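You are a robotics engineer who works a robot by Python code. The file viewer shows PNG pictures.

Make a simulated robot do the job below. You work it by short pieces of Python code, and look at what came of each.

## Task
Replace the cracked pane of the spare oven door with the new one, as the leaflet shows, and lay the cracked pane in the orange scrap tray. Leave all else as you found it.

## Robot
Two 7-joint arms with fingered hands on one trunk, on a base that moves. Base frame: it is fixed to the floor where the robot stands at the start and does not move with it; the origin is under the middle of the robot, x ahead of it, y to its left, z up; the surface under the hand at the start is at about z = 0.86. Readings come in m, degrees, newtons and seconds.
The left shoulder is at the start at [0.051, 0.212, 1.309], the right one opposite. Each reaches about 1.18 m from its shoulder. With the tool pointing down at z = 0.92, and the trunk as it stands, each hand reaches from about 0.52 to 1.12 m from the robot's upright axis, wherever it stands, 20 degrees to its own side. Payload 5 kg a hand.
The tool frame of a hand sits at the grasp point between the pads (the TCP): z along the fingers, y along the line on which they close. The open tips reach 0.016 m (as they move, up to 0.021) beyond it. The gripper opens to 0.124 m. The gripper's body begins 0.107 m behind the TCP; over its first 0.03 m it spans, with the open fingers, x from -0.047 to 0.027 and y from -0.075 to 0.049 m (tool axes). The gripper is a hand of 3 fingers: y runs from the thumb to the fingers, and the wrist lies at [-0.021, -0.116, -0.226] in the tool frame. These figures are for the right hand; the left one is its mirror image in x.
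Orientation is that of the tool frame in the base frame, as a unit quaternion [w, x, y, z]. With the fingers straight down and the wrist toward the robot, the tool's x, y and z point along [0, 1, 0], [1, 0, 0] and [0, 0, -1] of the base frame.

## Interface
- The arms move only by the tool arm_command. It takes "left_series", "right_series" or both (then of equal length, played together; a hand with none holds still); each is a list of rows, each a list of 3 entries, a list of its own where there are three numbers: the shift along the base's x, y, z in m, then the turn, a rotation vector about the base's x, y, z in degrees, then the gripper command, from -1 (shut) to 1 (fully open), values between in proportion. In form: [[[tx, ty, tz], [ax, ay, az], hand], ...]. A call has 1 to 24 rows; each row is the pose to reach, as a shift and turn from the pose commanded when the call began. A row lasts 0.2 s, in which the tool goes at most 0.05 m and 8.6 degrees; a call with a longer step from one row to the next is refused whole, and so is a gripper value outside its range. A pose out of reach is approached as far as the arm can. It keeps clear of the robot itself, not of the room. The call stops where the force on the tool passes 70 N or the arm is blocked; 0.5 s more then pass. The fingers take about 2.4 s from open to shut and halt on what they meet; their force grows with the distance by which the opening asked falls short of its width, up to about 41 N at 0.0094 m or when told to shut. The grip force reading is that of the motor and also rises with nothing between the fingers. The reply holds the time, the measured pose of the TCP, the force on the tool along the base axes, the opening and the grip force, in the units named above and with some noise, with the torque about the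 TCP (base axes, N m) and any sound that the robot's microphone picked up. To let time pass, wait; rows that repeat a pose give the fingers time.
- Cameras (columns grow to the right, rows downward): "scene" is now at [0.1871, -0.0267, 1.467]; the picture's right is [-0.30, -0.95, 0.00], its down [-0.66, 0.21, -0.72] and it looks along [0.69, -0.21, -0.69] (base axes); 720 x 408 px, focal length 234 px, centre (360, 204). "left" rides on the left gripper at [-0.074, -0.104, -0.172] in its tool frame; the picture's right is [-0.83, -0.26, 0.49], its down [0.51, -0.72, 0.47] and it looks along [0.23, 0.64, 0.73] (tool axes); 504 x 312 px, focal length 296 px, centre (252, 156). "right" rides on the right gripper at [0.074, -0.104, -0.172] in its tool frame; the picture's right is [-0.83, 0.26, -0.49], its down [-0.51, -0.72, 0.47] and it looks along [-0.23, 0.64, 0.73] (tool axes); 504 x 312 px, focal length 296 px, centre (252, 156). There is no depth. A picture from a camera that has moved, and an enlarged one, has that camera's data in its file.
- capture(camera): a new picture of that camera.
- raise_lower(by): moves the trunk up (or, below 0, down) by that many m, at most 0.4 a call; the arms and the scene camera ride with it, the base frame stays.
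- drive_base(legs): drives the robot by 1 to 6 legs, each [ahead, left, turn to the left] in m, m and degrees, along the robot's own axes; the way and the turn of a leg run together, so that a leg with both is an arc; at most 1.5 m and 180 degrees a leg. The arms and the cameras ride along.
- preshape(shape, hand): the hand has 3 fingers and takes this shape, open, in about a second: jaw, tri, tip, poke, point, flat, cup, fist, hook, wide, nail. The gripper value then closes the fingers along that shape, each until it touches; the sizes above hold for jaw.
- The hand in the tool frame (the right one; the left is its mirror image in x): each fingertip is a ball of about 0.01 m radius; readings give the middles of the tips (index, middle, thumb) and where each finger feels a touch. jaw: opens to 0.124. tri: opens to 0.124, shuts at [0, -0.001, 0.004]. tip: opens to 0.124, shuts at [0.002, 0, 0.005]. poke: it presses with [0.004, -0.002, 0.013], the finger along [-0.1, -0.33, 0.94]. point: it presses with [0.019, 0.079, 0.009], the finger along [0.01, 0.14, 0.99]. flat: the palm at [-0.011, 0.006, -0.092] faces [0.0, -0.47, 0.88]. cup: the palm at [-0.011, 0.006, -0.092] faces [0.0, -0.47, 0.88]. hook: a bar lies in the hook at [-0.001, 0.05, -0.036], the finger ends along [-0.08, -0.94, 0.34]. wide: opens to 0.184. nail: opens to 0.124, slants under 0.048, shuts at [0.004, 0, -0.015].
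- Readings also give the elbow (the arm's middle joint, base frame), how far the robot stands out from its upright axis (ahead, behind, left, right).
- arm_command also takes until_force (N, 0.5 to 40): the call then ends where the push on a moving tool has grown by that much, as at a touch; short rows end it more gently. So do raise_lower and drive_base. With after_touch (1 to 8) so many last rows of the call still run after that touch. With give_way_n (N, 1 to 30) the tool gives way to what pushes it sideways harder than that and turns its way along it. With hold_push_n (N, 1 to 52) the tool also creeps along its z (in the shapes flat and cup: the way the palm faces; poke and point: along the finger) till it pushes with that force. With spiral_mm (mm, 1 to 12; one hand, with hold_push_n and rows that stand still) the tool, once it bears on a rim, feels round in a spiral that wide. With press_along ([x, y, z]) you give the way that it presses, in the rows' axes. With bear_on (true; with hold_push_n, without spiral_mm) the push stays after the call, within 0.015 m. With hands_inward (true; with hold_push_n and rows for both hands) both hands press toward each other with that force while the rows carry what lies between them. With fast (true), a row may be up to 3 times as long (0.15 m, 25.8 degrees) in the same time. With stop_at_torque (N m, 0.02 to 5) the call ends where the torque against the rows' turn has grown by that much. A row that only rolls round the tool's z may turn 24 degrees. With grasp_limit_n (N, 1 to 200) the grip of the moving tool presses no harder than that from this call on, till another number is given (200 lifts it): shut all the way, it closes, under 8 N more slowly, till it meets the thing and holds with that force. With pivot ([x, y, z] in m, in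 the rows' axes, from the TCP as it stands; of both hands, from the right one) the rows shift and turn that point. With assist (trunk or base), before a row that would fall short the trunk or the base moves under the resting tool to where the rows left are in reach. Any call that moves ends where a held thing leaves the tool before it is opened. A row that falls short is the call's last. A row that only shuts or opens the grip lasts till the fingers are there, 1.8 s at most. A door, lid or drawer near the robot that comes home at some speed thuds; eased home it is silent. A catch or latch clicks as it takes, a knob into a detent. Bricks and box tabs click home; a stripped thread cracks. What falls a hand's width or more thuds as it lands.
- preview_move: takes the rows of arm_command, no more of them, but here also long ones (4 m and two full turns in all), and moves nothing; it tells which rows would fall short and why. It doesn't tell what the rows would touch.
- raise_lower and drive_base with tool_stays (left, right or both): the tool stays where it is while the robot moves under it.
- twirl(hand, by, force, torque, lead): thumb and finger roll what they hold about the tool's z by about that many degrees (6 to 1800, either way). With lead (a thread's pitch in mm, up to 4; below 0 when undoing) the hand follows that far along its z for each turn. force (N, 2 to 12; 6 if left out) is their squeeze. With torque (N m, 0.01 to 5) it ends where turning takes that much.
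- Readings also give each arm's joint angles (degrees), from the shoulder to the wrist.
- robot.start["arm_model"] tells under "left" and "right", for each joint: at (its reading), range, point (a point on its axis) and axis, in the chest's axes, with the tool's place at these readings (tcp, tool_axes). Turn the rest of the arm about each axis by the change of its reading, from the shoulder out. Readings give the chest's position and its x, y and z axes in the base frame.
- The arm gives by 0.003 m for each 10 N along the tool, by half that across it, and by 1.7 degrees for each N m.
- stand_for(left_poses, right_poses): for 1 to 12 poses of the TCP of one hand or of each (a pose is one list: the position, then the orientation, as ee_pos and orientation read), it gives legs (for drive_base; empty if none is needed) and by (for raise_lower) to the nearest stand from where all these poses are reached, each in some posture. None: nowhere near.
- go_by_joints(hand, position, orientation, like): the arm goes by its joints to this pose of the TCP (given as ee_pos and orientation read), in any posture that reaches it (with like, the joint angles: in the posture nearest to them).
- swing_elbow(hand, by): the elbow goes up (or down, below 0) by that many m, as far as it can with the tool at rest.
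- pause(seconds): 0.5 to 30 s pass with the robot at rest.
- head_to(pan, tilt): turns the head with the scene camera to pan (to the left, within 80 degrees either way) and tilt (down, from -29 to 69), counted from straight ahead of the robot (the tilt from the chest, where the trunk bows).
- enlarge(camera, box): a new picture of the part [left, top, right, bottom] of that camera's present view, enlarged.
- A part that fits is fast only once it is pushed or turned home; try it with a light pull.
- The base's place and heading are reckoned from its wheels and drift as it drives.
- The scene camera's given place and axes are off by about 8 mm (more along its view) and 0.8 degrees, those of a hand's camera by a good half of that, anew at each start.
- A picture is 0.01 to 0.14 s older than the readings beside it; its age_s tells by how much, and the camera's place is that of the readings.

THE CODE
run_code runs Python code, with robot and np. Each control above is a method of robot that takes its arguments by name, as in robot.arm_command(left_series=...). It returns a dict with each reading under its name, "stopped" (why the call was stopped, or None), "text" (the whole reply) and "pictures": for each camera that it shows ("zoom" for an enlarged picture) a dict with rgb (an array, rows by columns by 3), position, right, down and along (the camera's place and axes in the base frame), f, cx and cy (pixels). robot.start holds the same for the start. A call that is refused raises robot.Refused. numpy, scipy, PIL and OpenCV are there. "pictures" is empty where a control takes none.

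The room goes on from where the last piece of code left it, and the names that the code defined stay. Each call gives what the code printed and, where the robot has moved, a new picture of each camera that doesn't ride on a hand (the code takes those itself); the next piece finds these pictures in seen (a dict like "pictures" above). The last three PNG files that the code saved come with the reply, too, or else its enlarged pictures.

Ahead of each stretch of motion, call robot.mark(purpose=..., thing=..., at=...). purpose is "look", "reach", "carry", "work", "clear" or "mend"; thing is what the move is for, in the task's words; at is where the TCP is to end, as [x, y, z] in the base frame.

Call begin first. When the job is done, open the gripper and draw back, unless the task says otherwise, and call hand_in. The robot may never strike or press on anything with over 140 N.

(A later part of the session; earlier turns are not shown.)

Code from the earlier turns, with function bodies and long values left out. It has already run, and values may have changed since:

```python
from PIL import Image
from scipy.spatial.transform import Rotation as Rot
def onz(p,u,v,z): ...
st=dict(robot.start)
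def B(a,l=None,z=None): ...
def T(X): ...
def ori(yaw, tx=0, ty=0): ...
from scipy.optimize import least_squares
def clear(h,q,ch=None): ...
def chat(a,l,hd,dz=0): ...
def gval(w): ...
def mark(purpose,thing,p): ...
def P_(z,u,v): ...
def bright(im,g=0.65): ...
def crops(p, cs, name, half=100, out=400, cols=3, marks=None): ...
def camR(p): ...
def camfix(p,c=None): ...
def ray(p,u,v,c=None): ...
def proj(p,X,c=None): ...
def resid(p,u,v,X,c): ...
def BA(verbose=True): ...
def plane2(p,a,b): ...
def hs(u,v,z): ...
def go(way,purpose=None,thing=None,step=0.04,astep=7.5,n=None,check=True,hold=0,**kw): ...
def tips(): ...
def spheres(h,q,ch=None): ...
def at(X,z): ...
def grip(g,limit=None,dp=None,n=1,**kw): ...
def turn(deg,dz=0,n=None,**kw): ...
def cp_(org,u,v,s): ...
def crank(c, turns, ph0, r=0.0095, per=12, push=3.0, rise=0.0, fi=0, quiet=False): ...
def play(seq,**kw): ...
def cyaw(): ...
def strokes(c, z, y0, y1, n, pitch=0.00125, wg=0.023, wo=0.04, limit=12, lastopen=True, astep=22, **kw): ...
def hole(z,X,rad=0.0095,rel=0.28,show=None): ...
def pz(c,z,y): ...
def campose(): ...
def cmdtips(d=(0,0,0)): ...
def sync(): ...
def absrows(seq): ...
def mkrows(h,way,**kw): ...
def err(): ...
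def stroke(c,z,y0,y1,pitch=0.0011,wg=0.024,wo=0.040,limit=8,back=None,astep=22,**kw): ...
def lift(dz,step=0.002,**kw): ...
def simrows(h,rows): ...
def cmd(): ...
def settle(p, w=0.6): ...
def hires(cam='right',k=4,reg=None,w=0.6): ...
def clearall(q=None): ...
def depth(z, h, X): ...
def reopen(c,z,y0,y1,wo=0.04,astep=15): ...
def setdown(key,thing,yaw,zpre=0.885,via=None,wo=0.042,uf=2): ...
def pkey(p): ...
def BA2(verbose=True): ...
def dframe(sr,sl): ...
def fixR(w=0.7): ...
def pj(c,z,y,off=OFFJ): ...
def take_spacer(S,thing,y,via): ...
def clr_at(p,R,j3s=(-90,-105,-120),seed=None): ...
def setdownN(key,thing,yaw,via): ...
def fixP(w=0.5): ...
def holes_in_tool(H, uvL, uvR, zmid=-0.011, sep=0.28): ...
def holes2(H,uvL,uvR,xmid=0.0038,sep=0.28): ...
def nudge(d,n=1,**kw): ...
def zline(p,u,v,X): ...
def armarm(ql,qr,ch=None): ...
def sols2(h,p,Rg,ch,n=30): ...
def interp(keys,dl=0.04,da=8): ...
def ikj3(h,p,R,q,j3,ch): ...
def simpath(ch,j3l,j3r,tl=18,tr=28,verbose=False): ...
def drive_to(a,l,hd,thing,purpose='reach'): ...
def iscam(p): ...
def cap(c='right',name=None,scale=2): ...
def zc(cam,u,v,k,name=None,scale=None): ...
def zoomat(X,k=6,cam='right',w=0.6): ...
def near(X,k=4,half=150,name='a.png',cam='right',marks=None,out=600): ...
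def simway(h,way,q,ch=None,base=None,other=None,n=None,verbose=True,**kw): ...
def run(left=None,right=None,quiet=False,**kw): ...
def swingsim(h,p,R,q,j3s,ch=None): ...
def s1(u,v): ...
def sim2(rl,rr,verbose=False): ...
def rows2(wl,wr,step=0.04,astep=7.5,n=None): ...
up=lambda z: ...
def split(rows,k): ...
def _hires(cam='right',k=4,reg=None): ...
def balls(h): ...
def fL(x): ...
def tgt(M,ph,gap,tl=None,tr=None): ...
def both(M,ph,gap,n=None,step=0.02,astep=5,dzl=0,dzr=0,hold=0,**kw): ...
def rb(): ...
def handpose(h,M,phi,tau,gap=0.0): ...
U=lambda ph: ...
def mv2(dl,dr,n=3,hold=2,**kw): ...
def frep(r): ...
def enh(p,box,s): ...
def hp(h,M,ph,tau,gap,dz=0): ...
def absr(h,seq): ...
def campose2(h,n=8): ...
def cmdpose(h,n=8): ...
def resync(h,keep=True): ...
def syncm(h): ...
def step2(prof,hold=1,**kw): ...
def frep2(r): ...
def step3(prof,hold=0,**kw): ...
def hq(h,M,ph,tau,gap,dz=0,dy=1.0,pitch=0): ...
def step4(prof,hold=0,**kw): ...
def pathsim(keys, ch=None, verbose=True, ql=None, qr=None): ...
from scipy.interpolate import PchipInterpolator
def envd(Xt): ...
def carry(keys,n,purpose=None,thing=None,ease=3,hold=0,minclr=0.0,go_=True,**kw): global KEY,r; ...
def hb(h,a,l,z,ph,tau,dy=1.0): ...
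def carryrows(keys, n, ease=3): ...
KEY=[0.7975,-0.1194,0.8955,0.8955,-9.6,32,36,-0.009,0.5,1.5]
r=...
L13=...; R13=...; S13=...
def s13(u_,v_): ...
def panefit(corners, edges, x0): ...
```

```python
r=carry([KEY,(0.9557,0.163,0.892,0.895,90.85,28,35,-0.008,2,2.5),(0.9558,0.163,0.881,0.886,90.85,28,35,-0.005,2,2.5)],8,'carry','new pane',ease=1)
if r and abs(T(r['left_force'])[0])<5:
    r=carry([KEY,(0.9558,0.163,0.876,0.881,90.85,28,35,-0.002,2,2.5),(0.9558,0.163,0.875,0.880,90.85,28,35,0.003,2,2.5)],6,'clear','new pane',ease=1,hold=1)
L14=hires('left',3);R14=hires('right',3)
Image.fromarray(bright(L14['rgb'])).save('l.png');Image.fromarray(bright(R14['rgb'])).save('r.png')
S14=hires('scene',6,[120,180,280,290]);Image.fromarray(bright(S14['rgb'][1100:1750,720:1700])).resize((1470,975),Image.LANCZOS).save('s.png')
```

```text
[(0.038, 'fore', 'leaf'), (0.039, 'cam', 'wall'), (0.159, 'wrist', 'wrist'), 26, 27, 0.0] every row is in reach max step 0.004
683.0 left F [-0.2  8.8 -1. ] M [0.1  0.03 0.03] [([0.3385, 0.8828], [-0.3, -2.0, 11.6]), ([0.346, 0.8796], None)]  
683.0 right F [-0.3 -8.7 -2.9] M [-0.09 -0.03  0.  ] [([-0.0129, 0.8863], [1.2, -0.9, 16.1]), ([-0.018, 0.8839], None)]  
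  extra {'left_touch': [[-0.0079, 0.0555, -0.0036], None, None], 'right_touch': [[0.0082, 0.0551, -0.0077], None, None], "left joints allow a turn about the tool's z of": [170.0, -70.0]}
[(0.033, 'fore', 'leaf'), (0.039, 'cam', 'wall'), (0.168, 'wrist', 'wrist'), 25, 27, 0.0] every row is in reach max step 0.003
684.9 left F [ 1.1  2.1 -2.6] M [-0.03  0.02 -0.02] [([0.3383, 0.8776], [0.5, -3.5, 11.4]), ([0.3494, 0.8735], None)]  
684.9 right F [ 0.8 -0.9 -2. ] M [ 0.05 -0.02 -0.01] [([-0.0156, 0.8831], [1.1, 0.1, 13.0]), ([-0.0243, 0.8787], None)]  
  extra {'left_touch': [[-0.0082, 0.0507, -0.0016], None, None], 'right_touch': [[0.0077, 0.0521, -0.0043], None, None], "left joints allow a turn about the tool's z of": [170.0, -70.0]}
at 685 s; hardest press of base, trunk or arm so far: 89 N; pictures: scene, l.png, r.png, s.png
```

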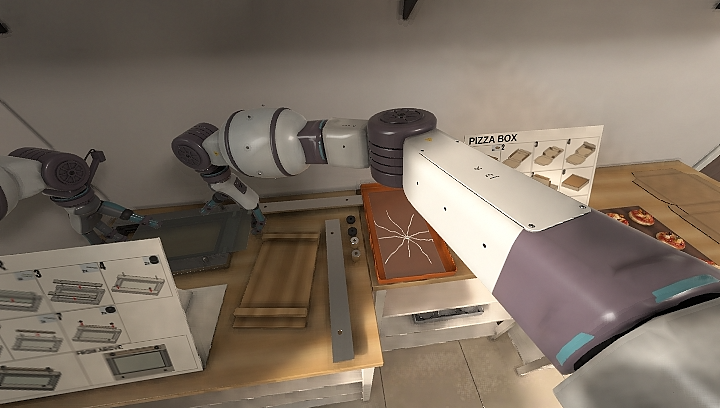

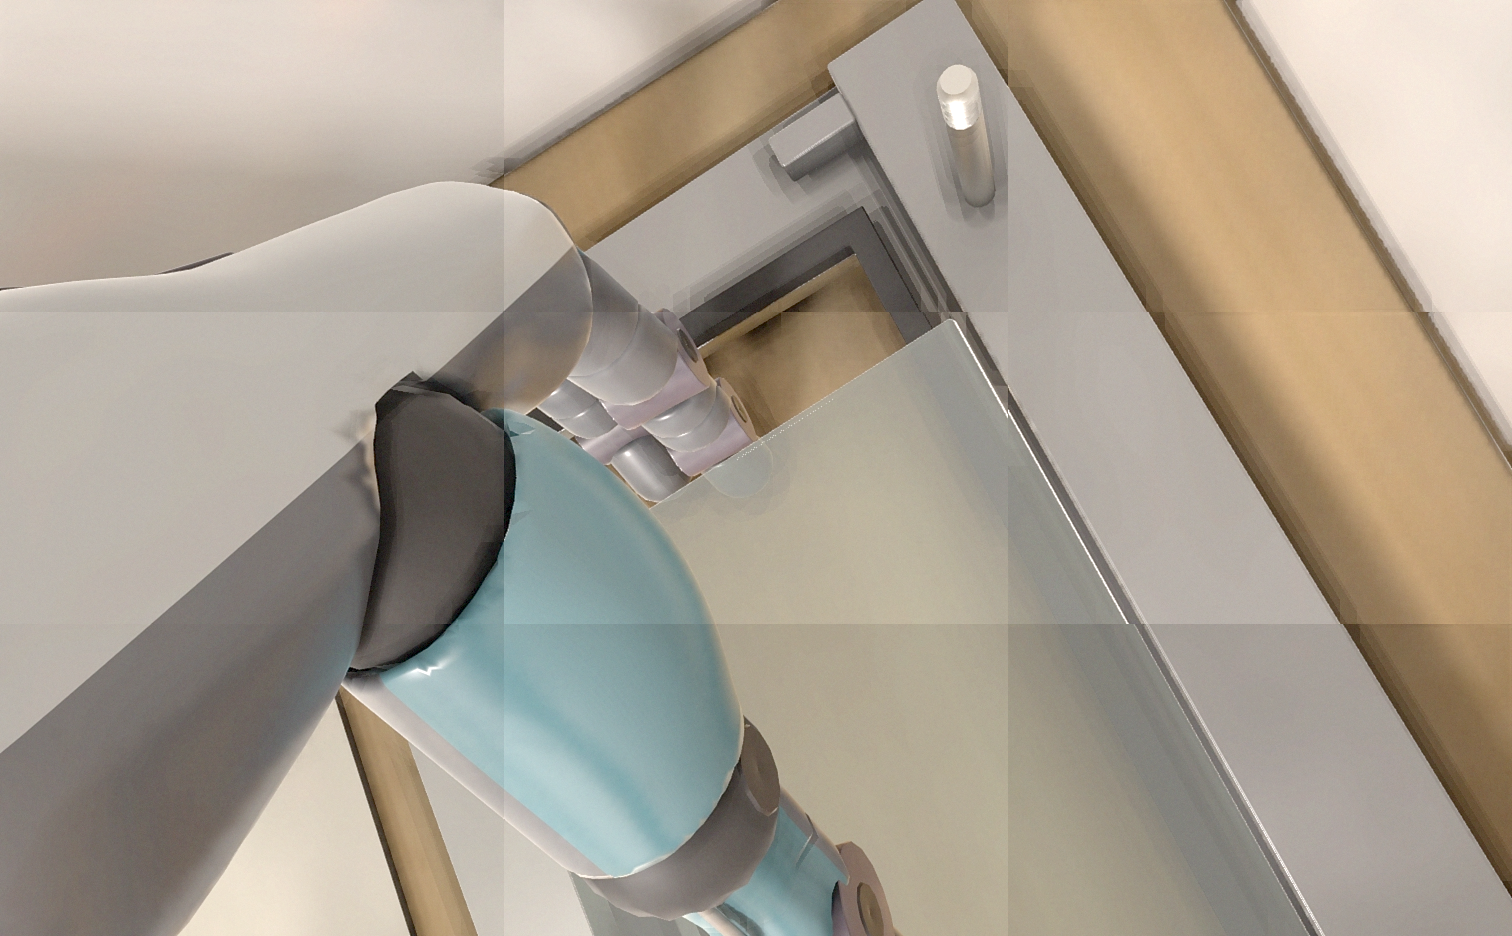

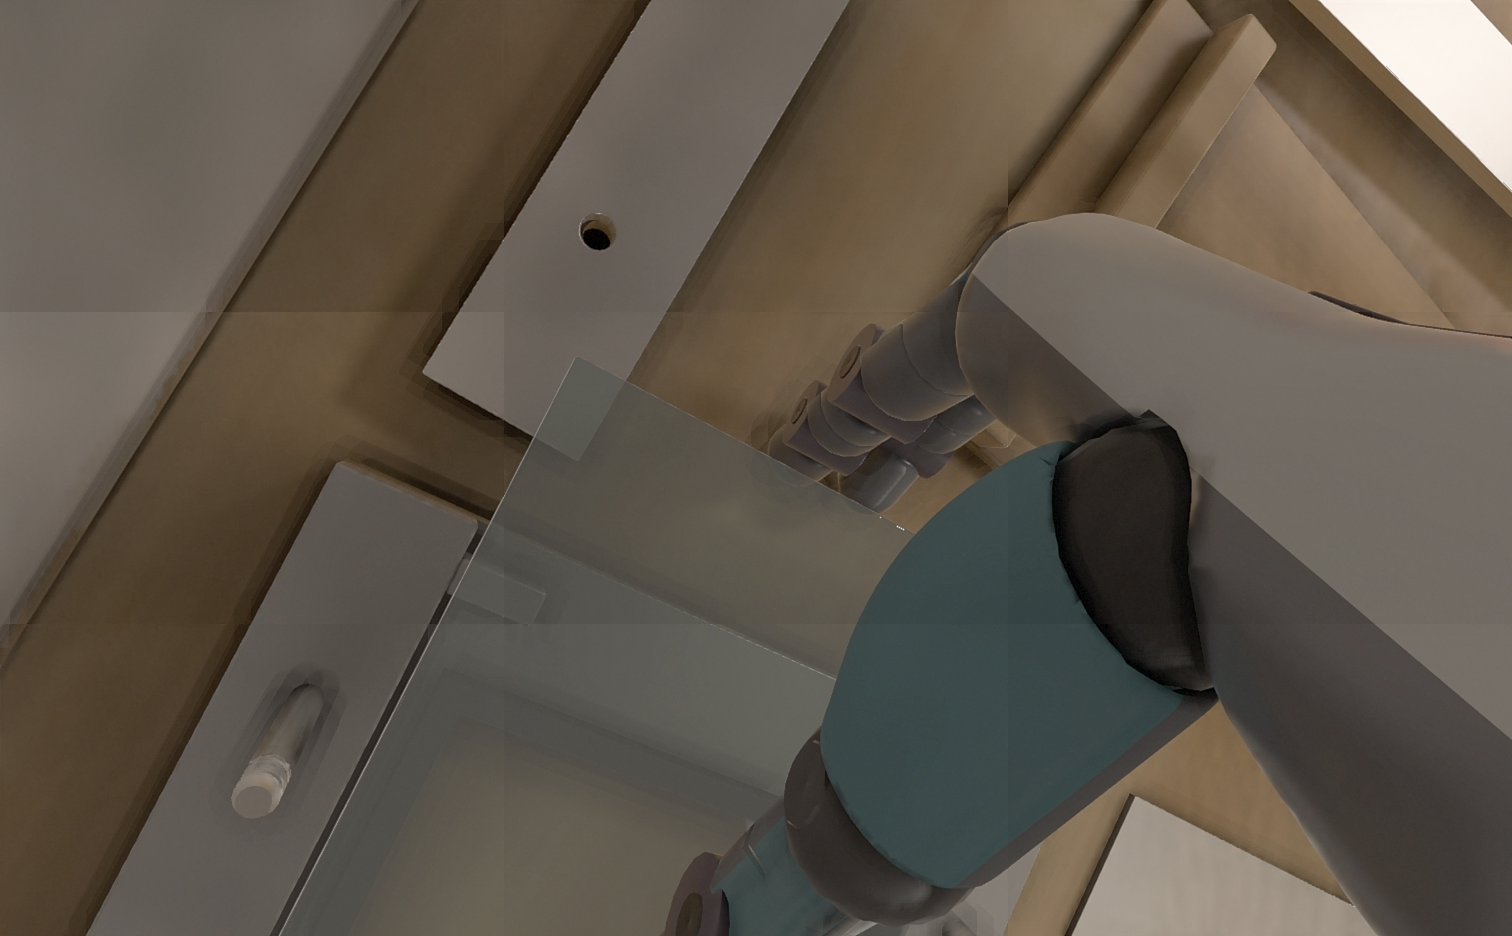

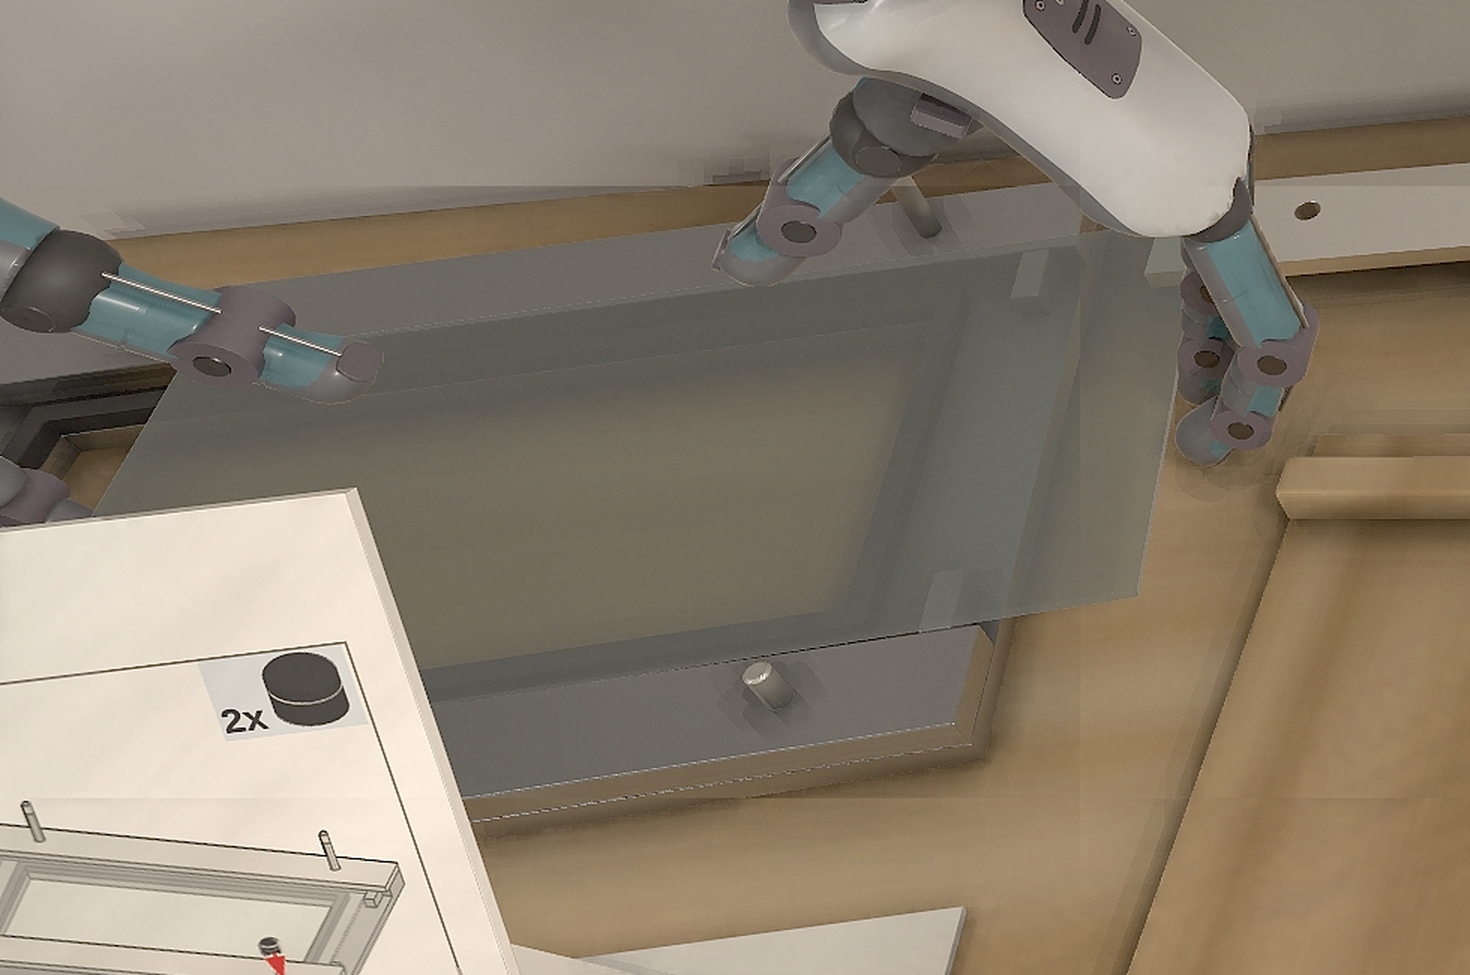

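```python
r=carry([KEY,(0.9558,0.163,0.8755,0.880,90.85,27,34,0.007,1,1.5),(0.9558,0.163,0.876,0.8805,90.85,25,32,0.011,0,0.5)],7,'clear','new pane',ease=1,hold=2)
print(st['left_fingertips'][:2],st['right_fingertips'][:2])
L15=hires('left',3);R15=hires('right',3)
Image.fromarray(bright(L15['rgb'])).save('l.png');Image.fromarray(bright(R15['rgb'])).save('r.png')
S15=hires('scene',6,[120,180,280,290]);Image.fromarray(bright(S15['rgb'][1100:1750,720:1700])).resize((1470,975),Image.LANCZOS).save('s.png')
```

```text
[(0.033, 'fore', 'leaf'), (0.039, 'cam', 'wall'), (0.169, 'wrist', 'wrist'), 24, 26, 0.0] every row is in reach max step 0.001
687.4 left F [ 0.5 -0.9  1. ] M [0.11 0.04 0.  ] [([0.3577, 0.8775], None), ([0.3577, 0.877], [0.1, 19.2, 4.0])]  
687.4 right F [ 0.  -0.7  0. ] M [ 0.02 -0.01  0.01] [([-0.0304, 0.8812], None), ([-0.0321, 0.8806], None)]  
  extra {'left_touch': [None, [0.0158, 0.0875, -0.0072], None], 'right_mean force': [-0.33, -0.05, 0.08], "left joints allow a turn about the tool's z of": [160.0, -70.0]}
[[-0.008, 0.0712, 0.0042], [0.0162, 0.0718, 0.0045]] [[0.0084, 0.0689, 0.0039], [-0.0152, 0.072, 0.0047]]
at 687 s; hardest press of base, trunk or arm so far: 89 N; pictures: scene, l.png, r.png, s.png
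```

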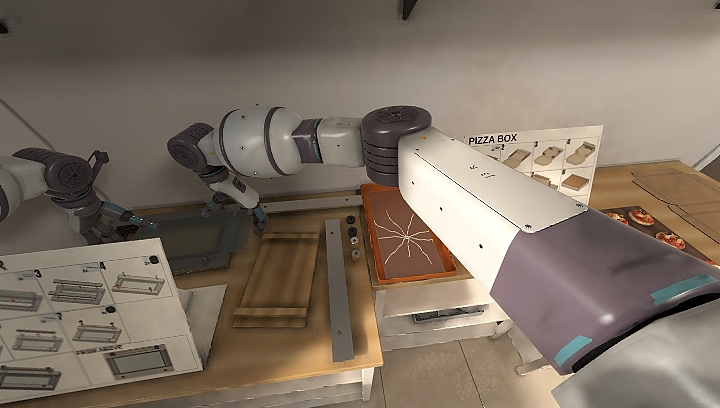

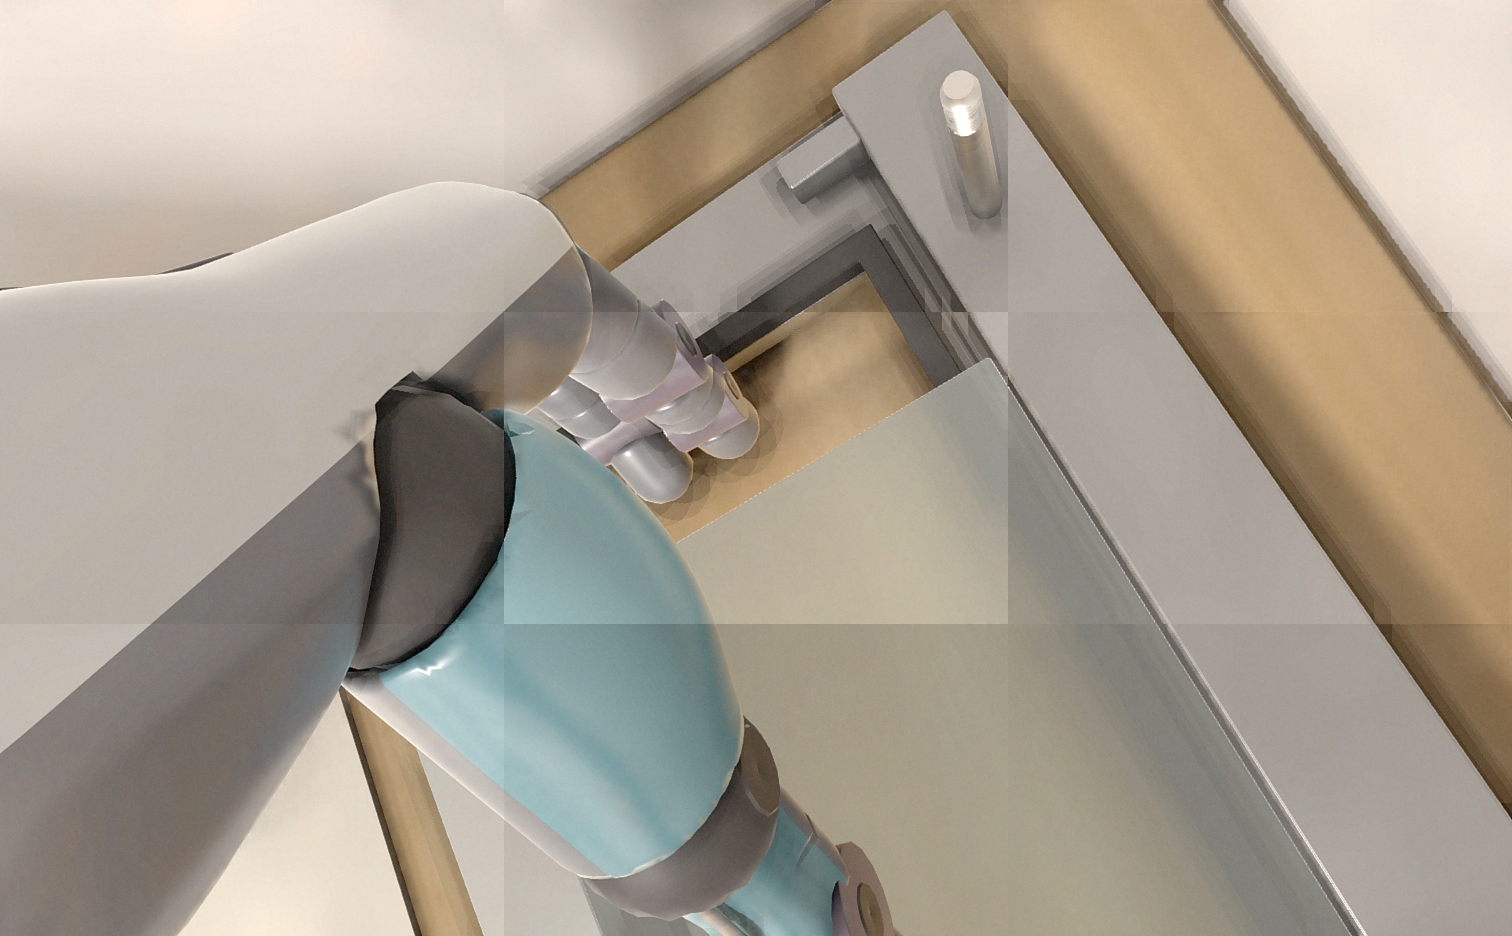

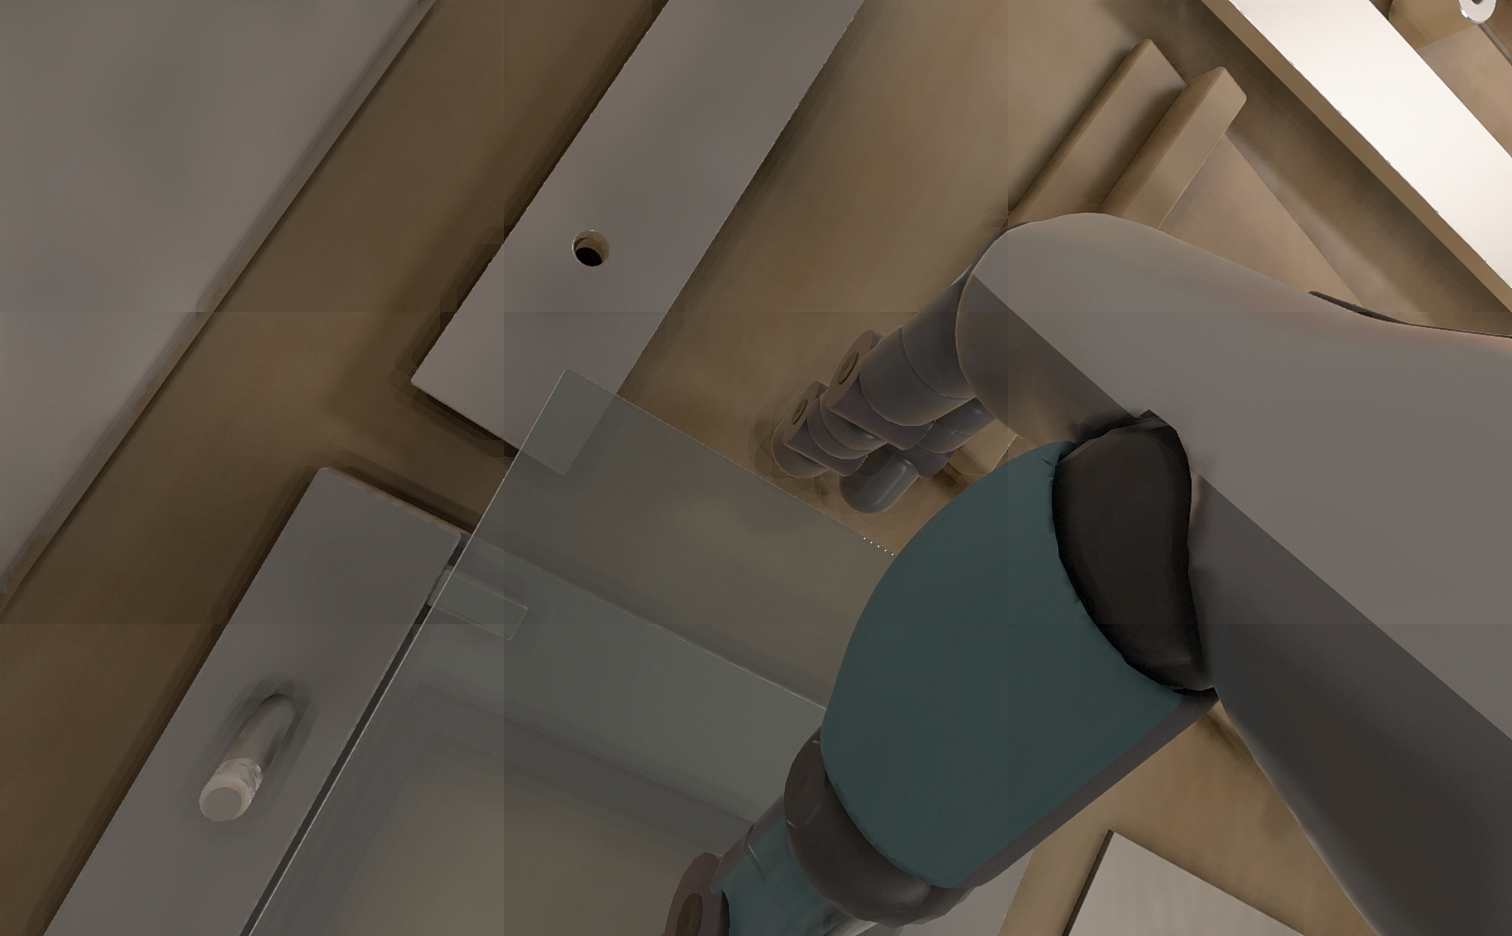

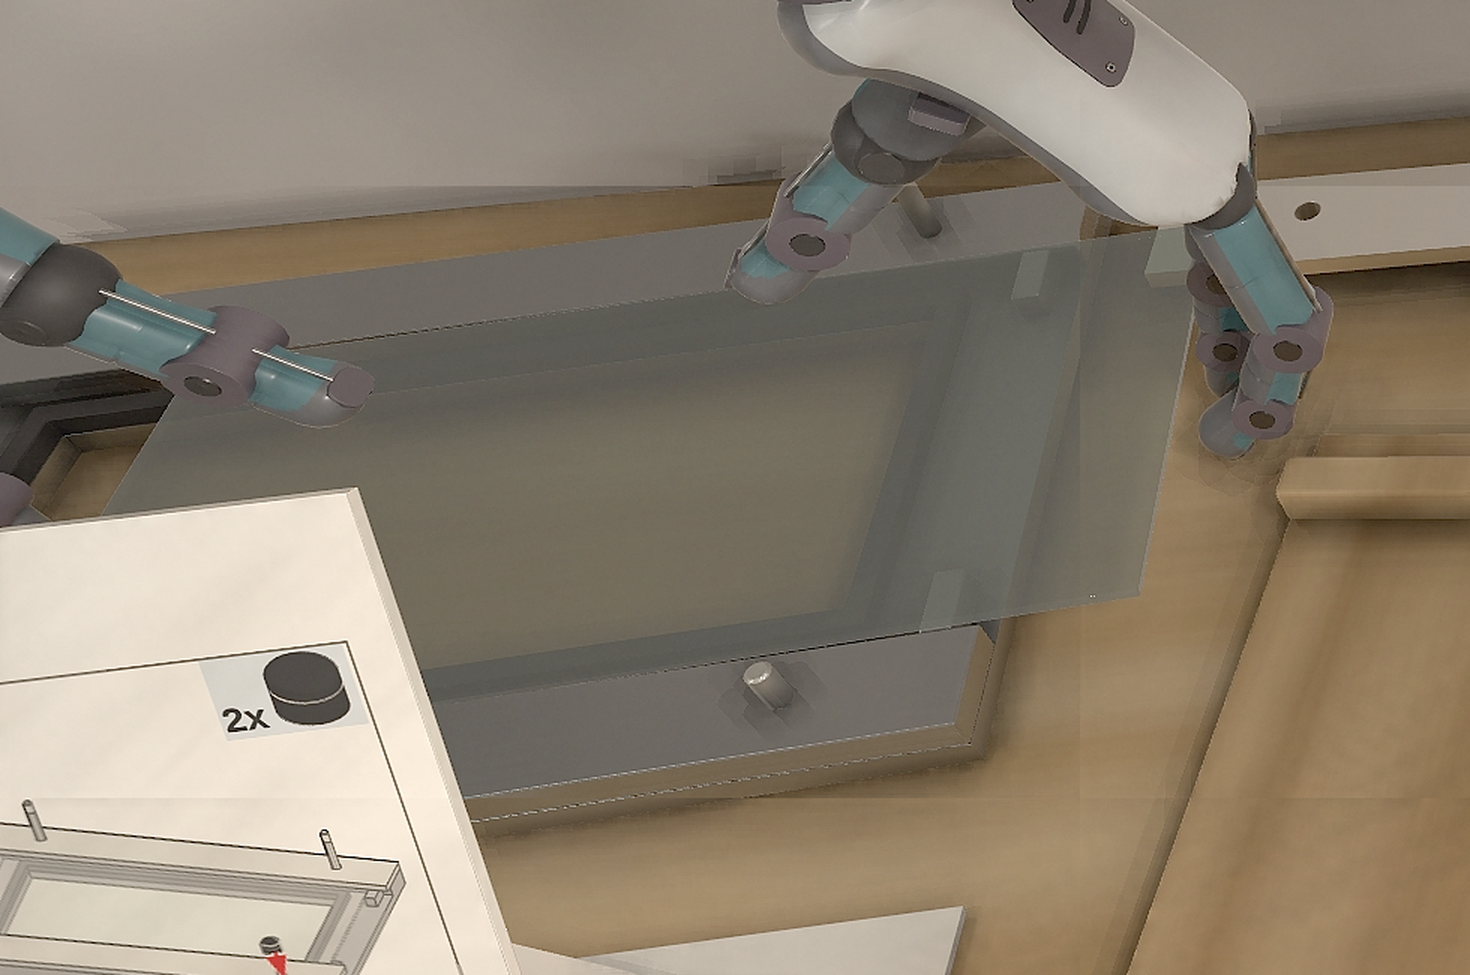

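```python
PH=90.85
def aline(l): return 0.9569-(l-0.163)*0.0148
sl=[hb('left',aline(0.356),0.356,z,PH,25,0) for z in(0.884,0.90,0.925,0.945)]
sr=[hb('right',aline(l),l,z,PH,32,0.5) for l,z in((-0.031,0.883),(-0.030,0.886),(-0.028,0.887),(-0.026,0.887))]
mark('clear','new pane',sl[-1][0])
r=run(left=absr('left',sl),right=absr('right',sr),quiet=True);frep2(r)
sr=[hb('right',aline(l),l,0.8868,PH,32,0.5) for l in list(np.arange(-0.021,0.04,0.005))+[0.042,0.044,0.046,0.0475]]
mark('work','new pane',sr[-1][0])
r=run(right=absr('right',sr),quiet=True,until_force=6);frep2(r)
L16=hires('left',3);R16=hires('right',3)
Image.fromarray(bright(L16['rgb'])).save('l.png');Image.fromarray(bright(R16['rgb'])).save('r.png')
S16=hires('scene',6,[120,180,280,290]);Image.fromarray(bright(S16['rgb'][1100:1750,720:1700])).resize((1470,975),Image.LANCZOS).save('s.png')
```

```text
688.7 left F [ 0.1 -0.7 -0.4] M [ 0.   -0.01  0.  ] [([0.3564, 0.9451], None), ([0.3564, 0.9437], None)]  
688.7 right F [-0.2 -0.2  0.3] M [ 0.   -0.01 -0.01] [([-0.026, 0.8867], None), ([-0.0277, 0.8861], None)]  
692.5 left F [ 0.3 -0.9 -0.7] M [ 0.01  0.02 -0.02] [([0.3564, 0.9446], None), ([0.3563, 0.9432], None)]  
692.5 right F [-0.5 -2.2  1.5] M [-0.12  0.04  0.  ] [([0.0443, 0.8854], None), ([0.0456, 0.8859], [0.5, 6.8, -3.5])]
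at 693 s; hardest press of base, trunk or arm so far: 89 N; pictures: scene, l.png, r.png, s.png
```

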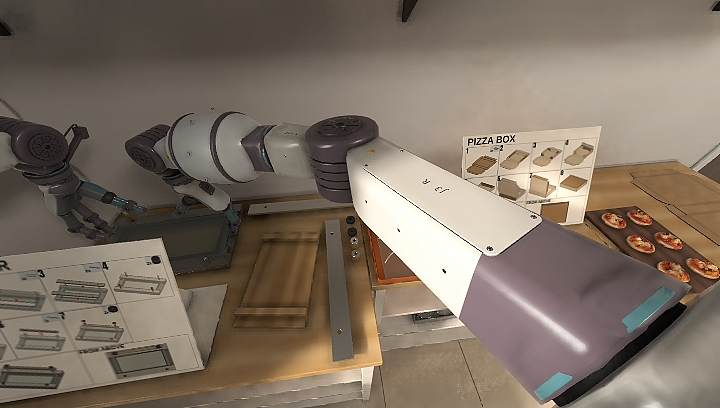

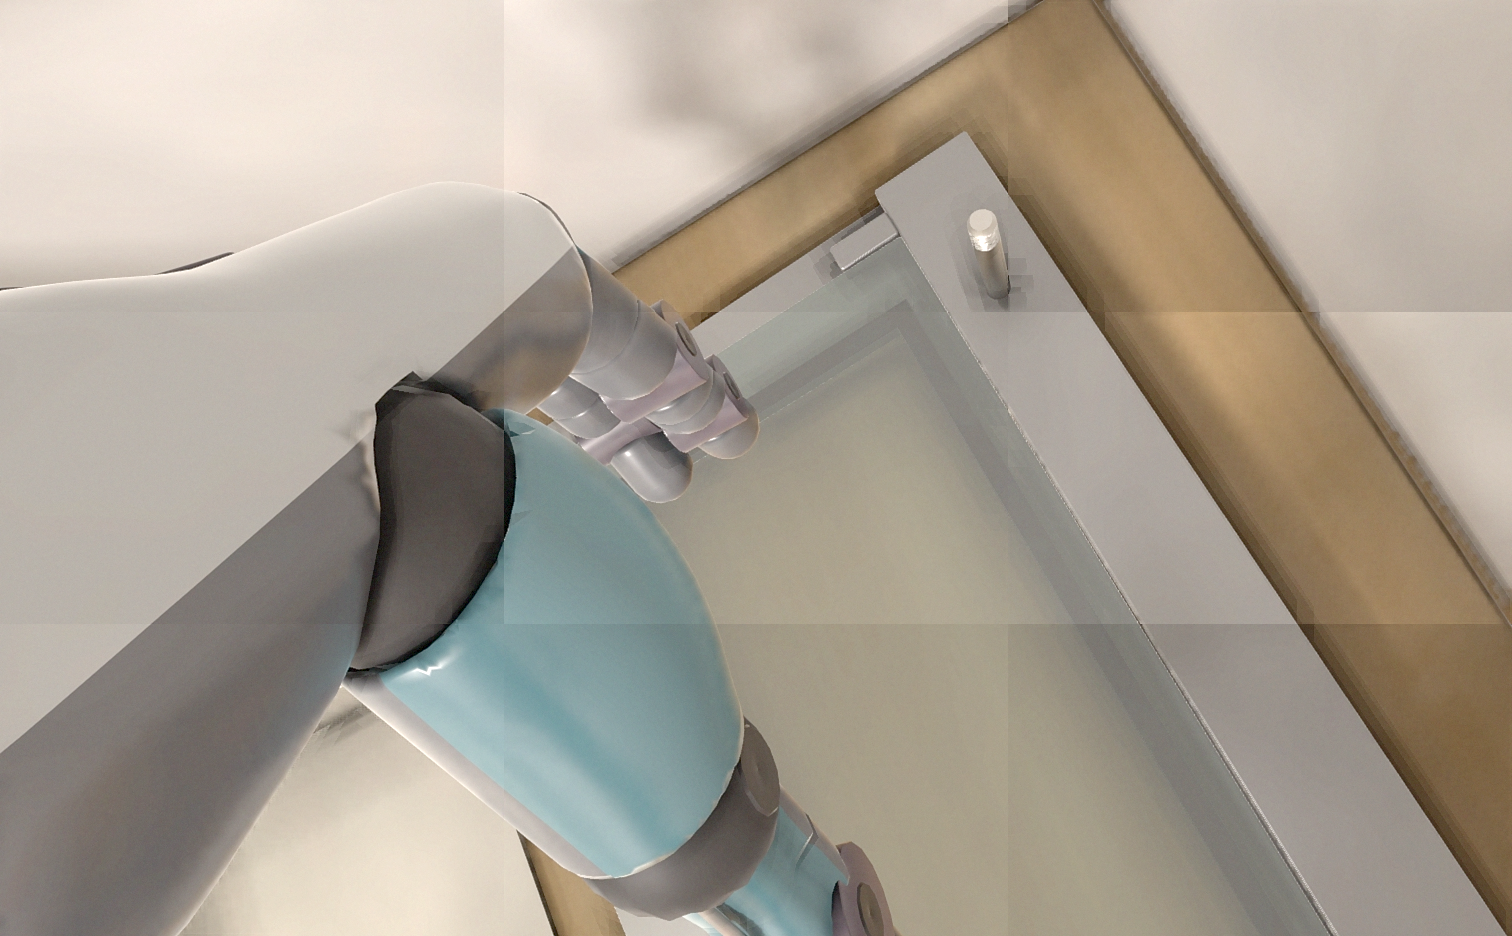

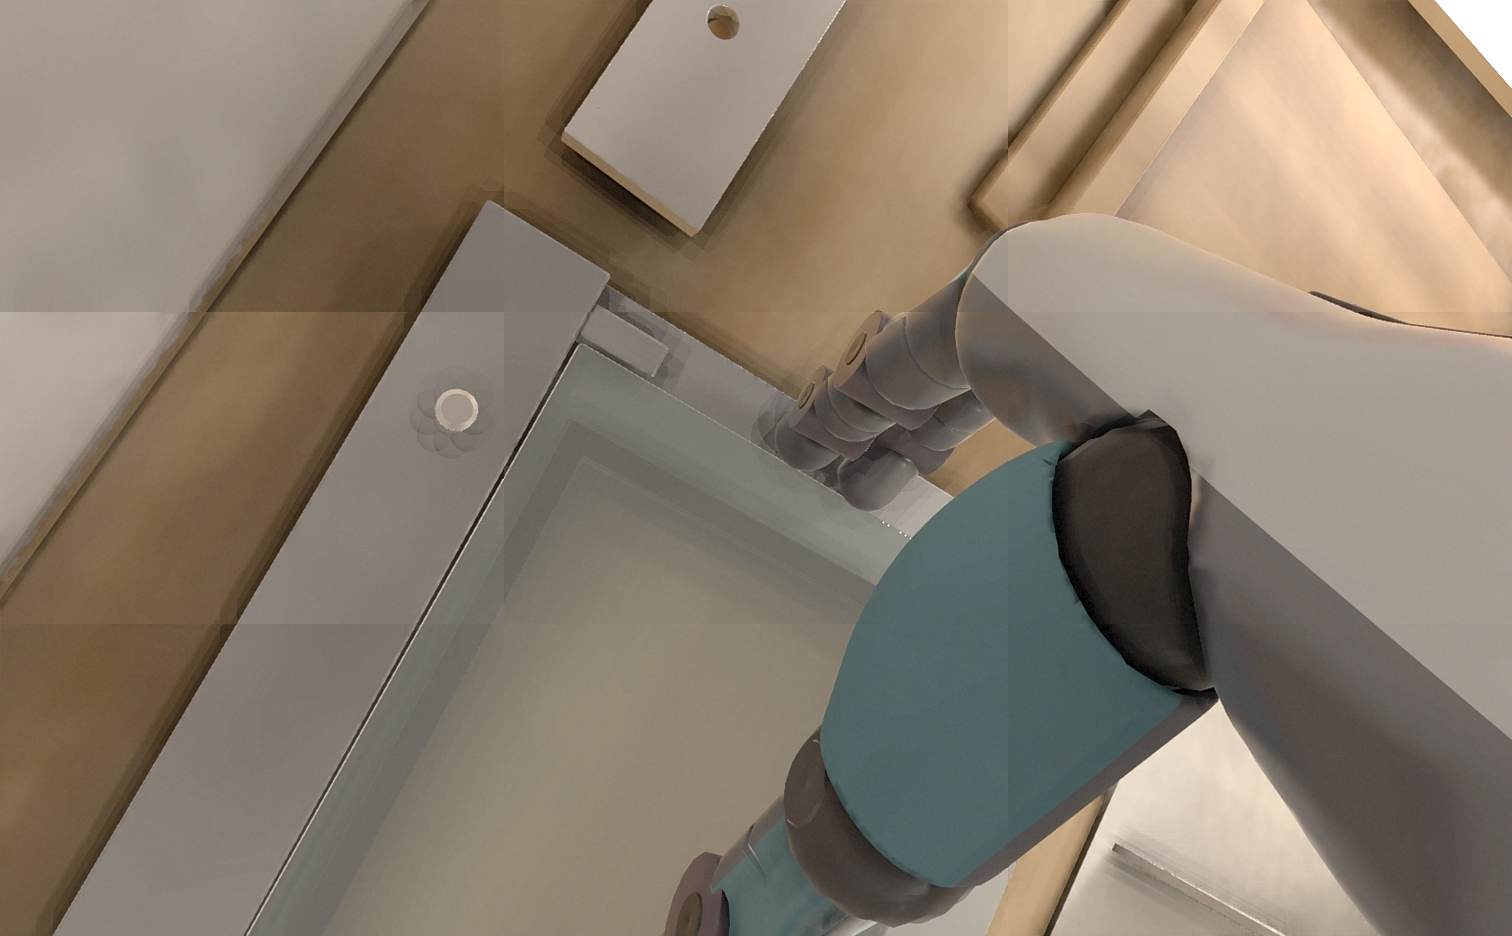

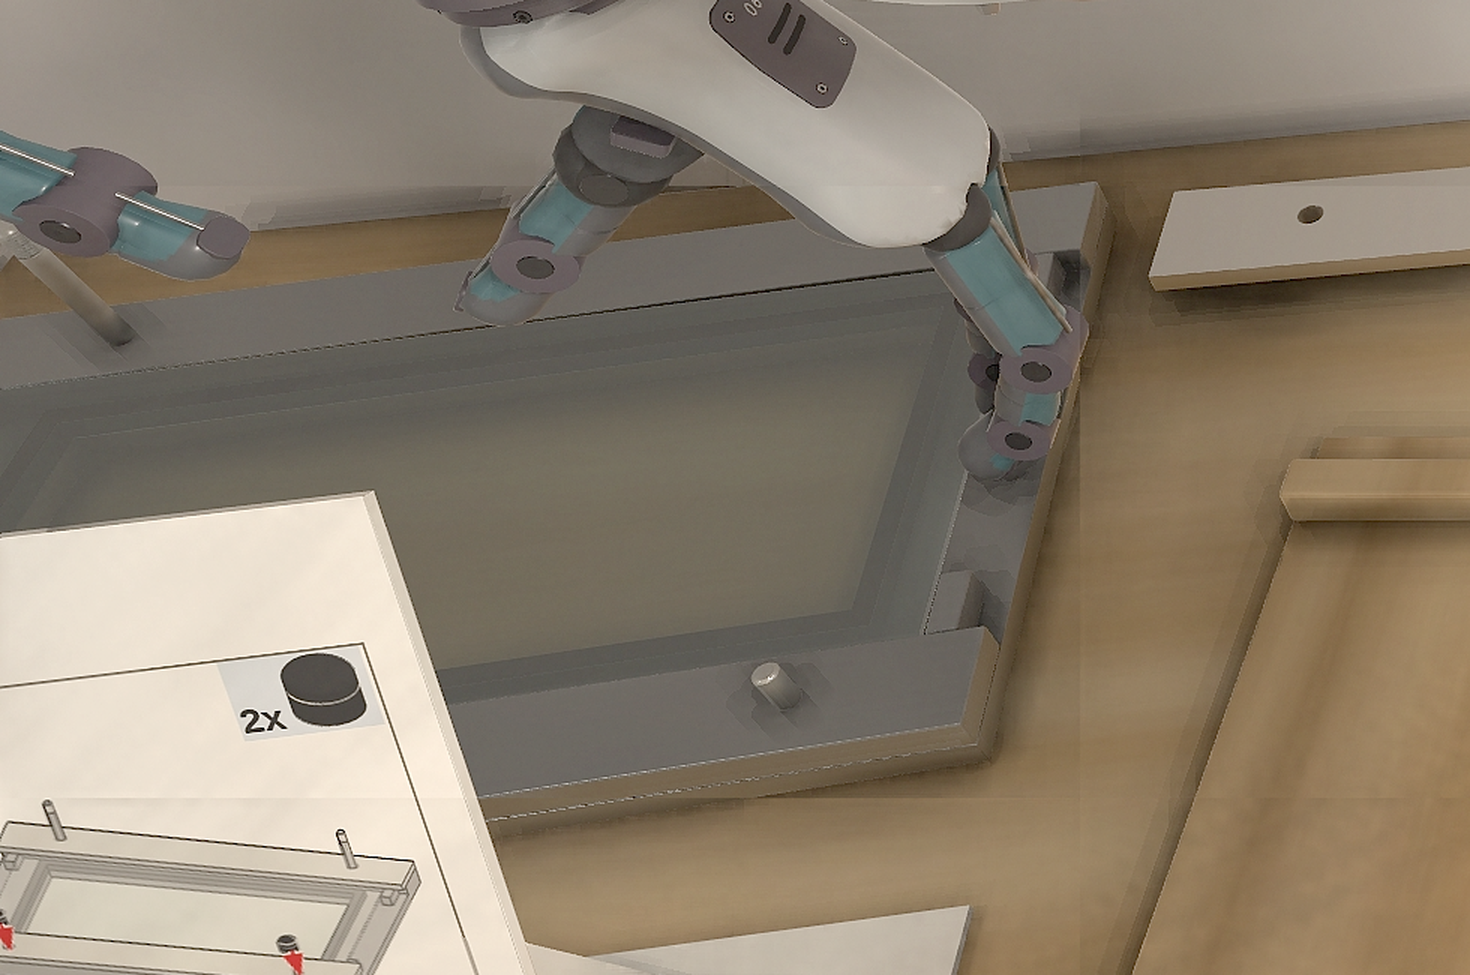

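```python
wl=[(B(0.955,0.22,1.005),ori(80,15),1.0),(B(0.945,0.02,1.02),ori(50,2),0.6),(B(0.90,-0.09,1.01),ori(22,-8),0.0)]
wr=[hb('right',aline(0.04),0.04,0.90,PH,32,0.5),(B(0.955,0.02,0.995),ori(-89.6,30),1.0),(B(0.92,-0.2,1.03),ori(-89.6,28),1.0),(B(0.87,-0.35,1.07),ori(-89.6,27),1.0)]
rl,rr=rows2(wl,wr,step=0.035,astep=6);s=sim2(rl,rr);print(len(rl),s);pv=robot.preview_move(left_series=rl,right_series=rr)['text'].split('\n')[0];print(pv)
if 'every row' in pv and s[2][0]>0.03:
    mark('clear','new pane',wr[-1][0])
    r=run(left=rl,right=rr);print(T(st['left_elbow']))
    S17=hires('scene',6,[100,180,280,290]);Image.fromarray(bright(S17['rgb'][1100:1750,620:1600])).resize((1470,975),Image.LANCZOS).save('s.png')
    ql=np.array(st['left_joint angles']);qr=np.array(st['right_joint angles'])
    for s in np.linspace(0,1,6):
        c_=chat(0.245-0.21*s,-0.283-0.01*s,9.3);print(clear('left',ql,c_),clear('right',qr,c_))
```

```text
16 [(0.063, 'upper', 'lwall'), (0.044, 'cam', 'wall'), (0.03, 'cam', 'cam'), 21, 16, 0.0]
every row is in reach
at 693 s; hardest press of base, trunk or arm so far: 89 N; pictures: scene
```

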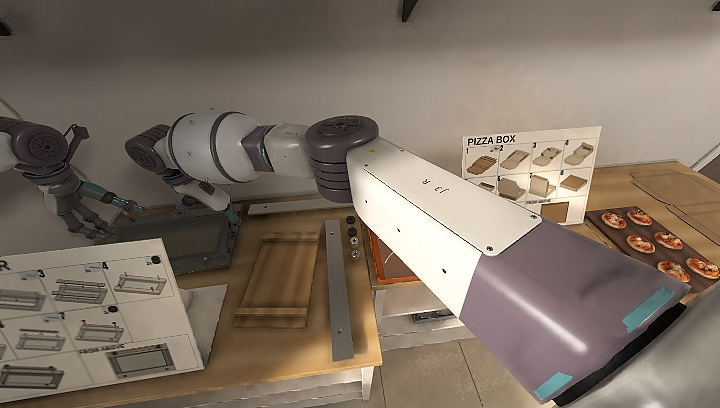

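```python
wl=[(B(0.955,0.28,1.02),ori(88,22),1.0),(B(0.955,0.2,1.02),ori(80,17),1.0),(B(0.935,0.03,1.02),ori(50,5),0.6),(B(0.90,-0.085,1.01),ori(22,-8),0.0)]
wr=[hb('right',aline(0.04),0.04,0.90,PH,32,0.5),(B(0.955,0.0,0.985),ori(-89.6,32),1.0),(B(0.92,-0.23,1.03),ori(-89.6,30),1.0),(B(0.87,-0.40,1.07),ori(-89.6,27),1.0)]
rl,rr=rows2(wl,wr,step=0.035,astep=6);s=sim2(rl,rr);print(len(rl),s);pv=robot.preview_move(left_series=rl,right_series=rr)['text'].split('\n')[0];print(pv)
if 'every row' in pv and s[2][0]>0.04:
    mark('clear','new pane',wr[-1][0])
    r=run(left=rl,right=rr);print(T(st['left_elbow']))
    S17=hires('scene',6,[100,180,280,290]);Image.fromarray(bright(S17['rgb'][1100:1750,620:1600])).resize((1470,975),Image.LANCZOS).save('s.png')
    ql=np.array(st['left_joint angles']);qr=np.array(st['right_joint angles'])
    for s in np.linspace(0,1,6):
        c_=chat(0.245-0.21*s,-0.283-0.01*s,9.3);print(clear('left',ql,c_),clear('right',qr,c_))
```

```text
17 [(0.061, 'upper', 'lwall'), (0.044, 'cam', 'wall'), (0.081, 'cam', 'cam'), 21, 16, 0.0]
every row is in reach
left t 697.0 T [ 0.8995 -0.085   1.0095] yaw 22.12 z [ 0.131  0.054 -0.99 ] F [-0.1 -0.2  0.6] M [-0.01  0.02  0.  ] w 0.0608 gf 0.1 q [131.2, 33.4, -126.7, 122.4, 44.8, -73.0, 115.6] clr (0.101, 'fore', 'leaf') stop None
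right t 697.0 T [ 0.8717 -0.4004  1.0723] yaw -90.0 z [-0.001  0.456 -0.89 ] F [0.6 0.1 0. ] M [ 0.01  0.   -0.01] w 0.1208 gf 0.0 q [113.8, 56.6, -92.0, 119.3, -90.9, 99.2, -18.2] clr (0.087, 'fore', 'shelf') stop None
  extra {"left joints allow a turn about the tool's z of": [60.0, -80.0]}
[0.6108 0.236  1.4364]
(0.103, 'fore', 'leaf') (0.085, 'wrist', 'shelf')
(0.106, 'hand', 'leaf') (0.097, 'wrist', 'shelf')
(0.094, 'hand', 'leaf') (0.118, 'wrist', 'shelf')
(0.092, 'hand', 'leaf') (0.147, 'wrist', 'shelf')
(0.089, 'hand', 'leaf') (0.174, 'cam', 'shelf')
(0.097, 'hand', 'leaf') (0.199, 'cam', 'shelf')
at 697 s; hardest press of base, trunk or arm so far: 89 N; pictures: scene, s.png
```

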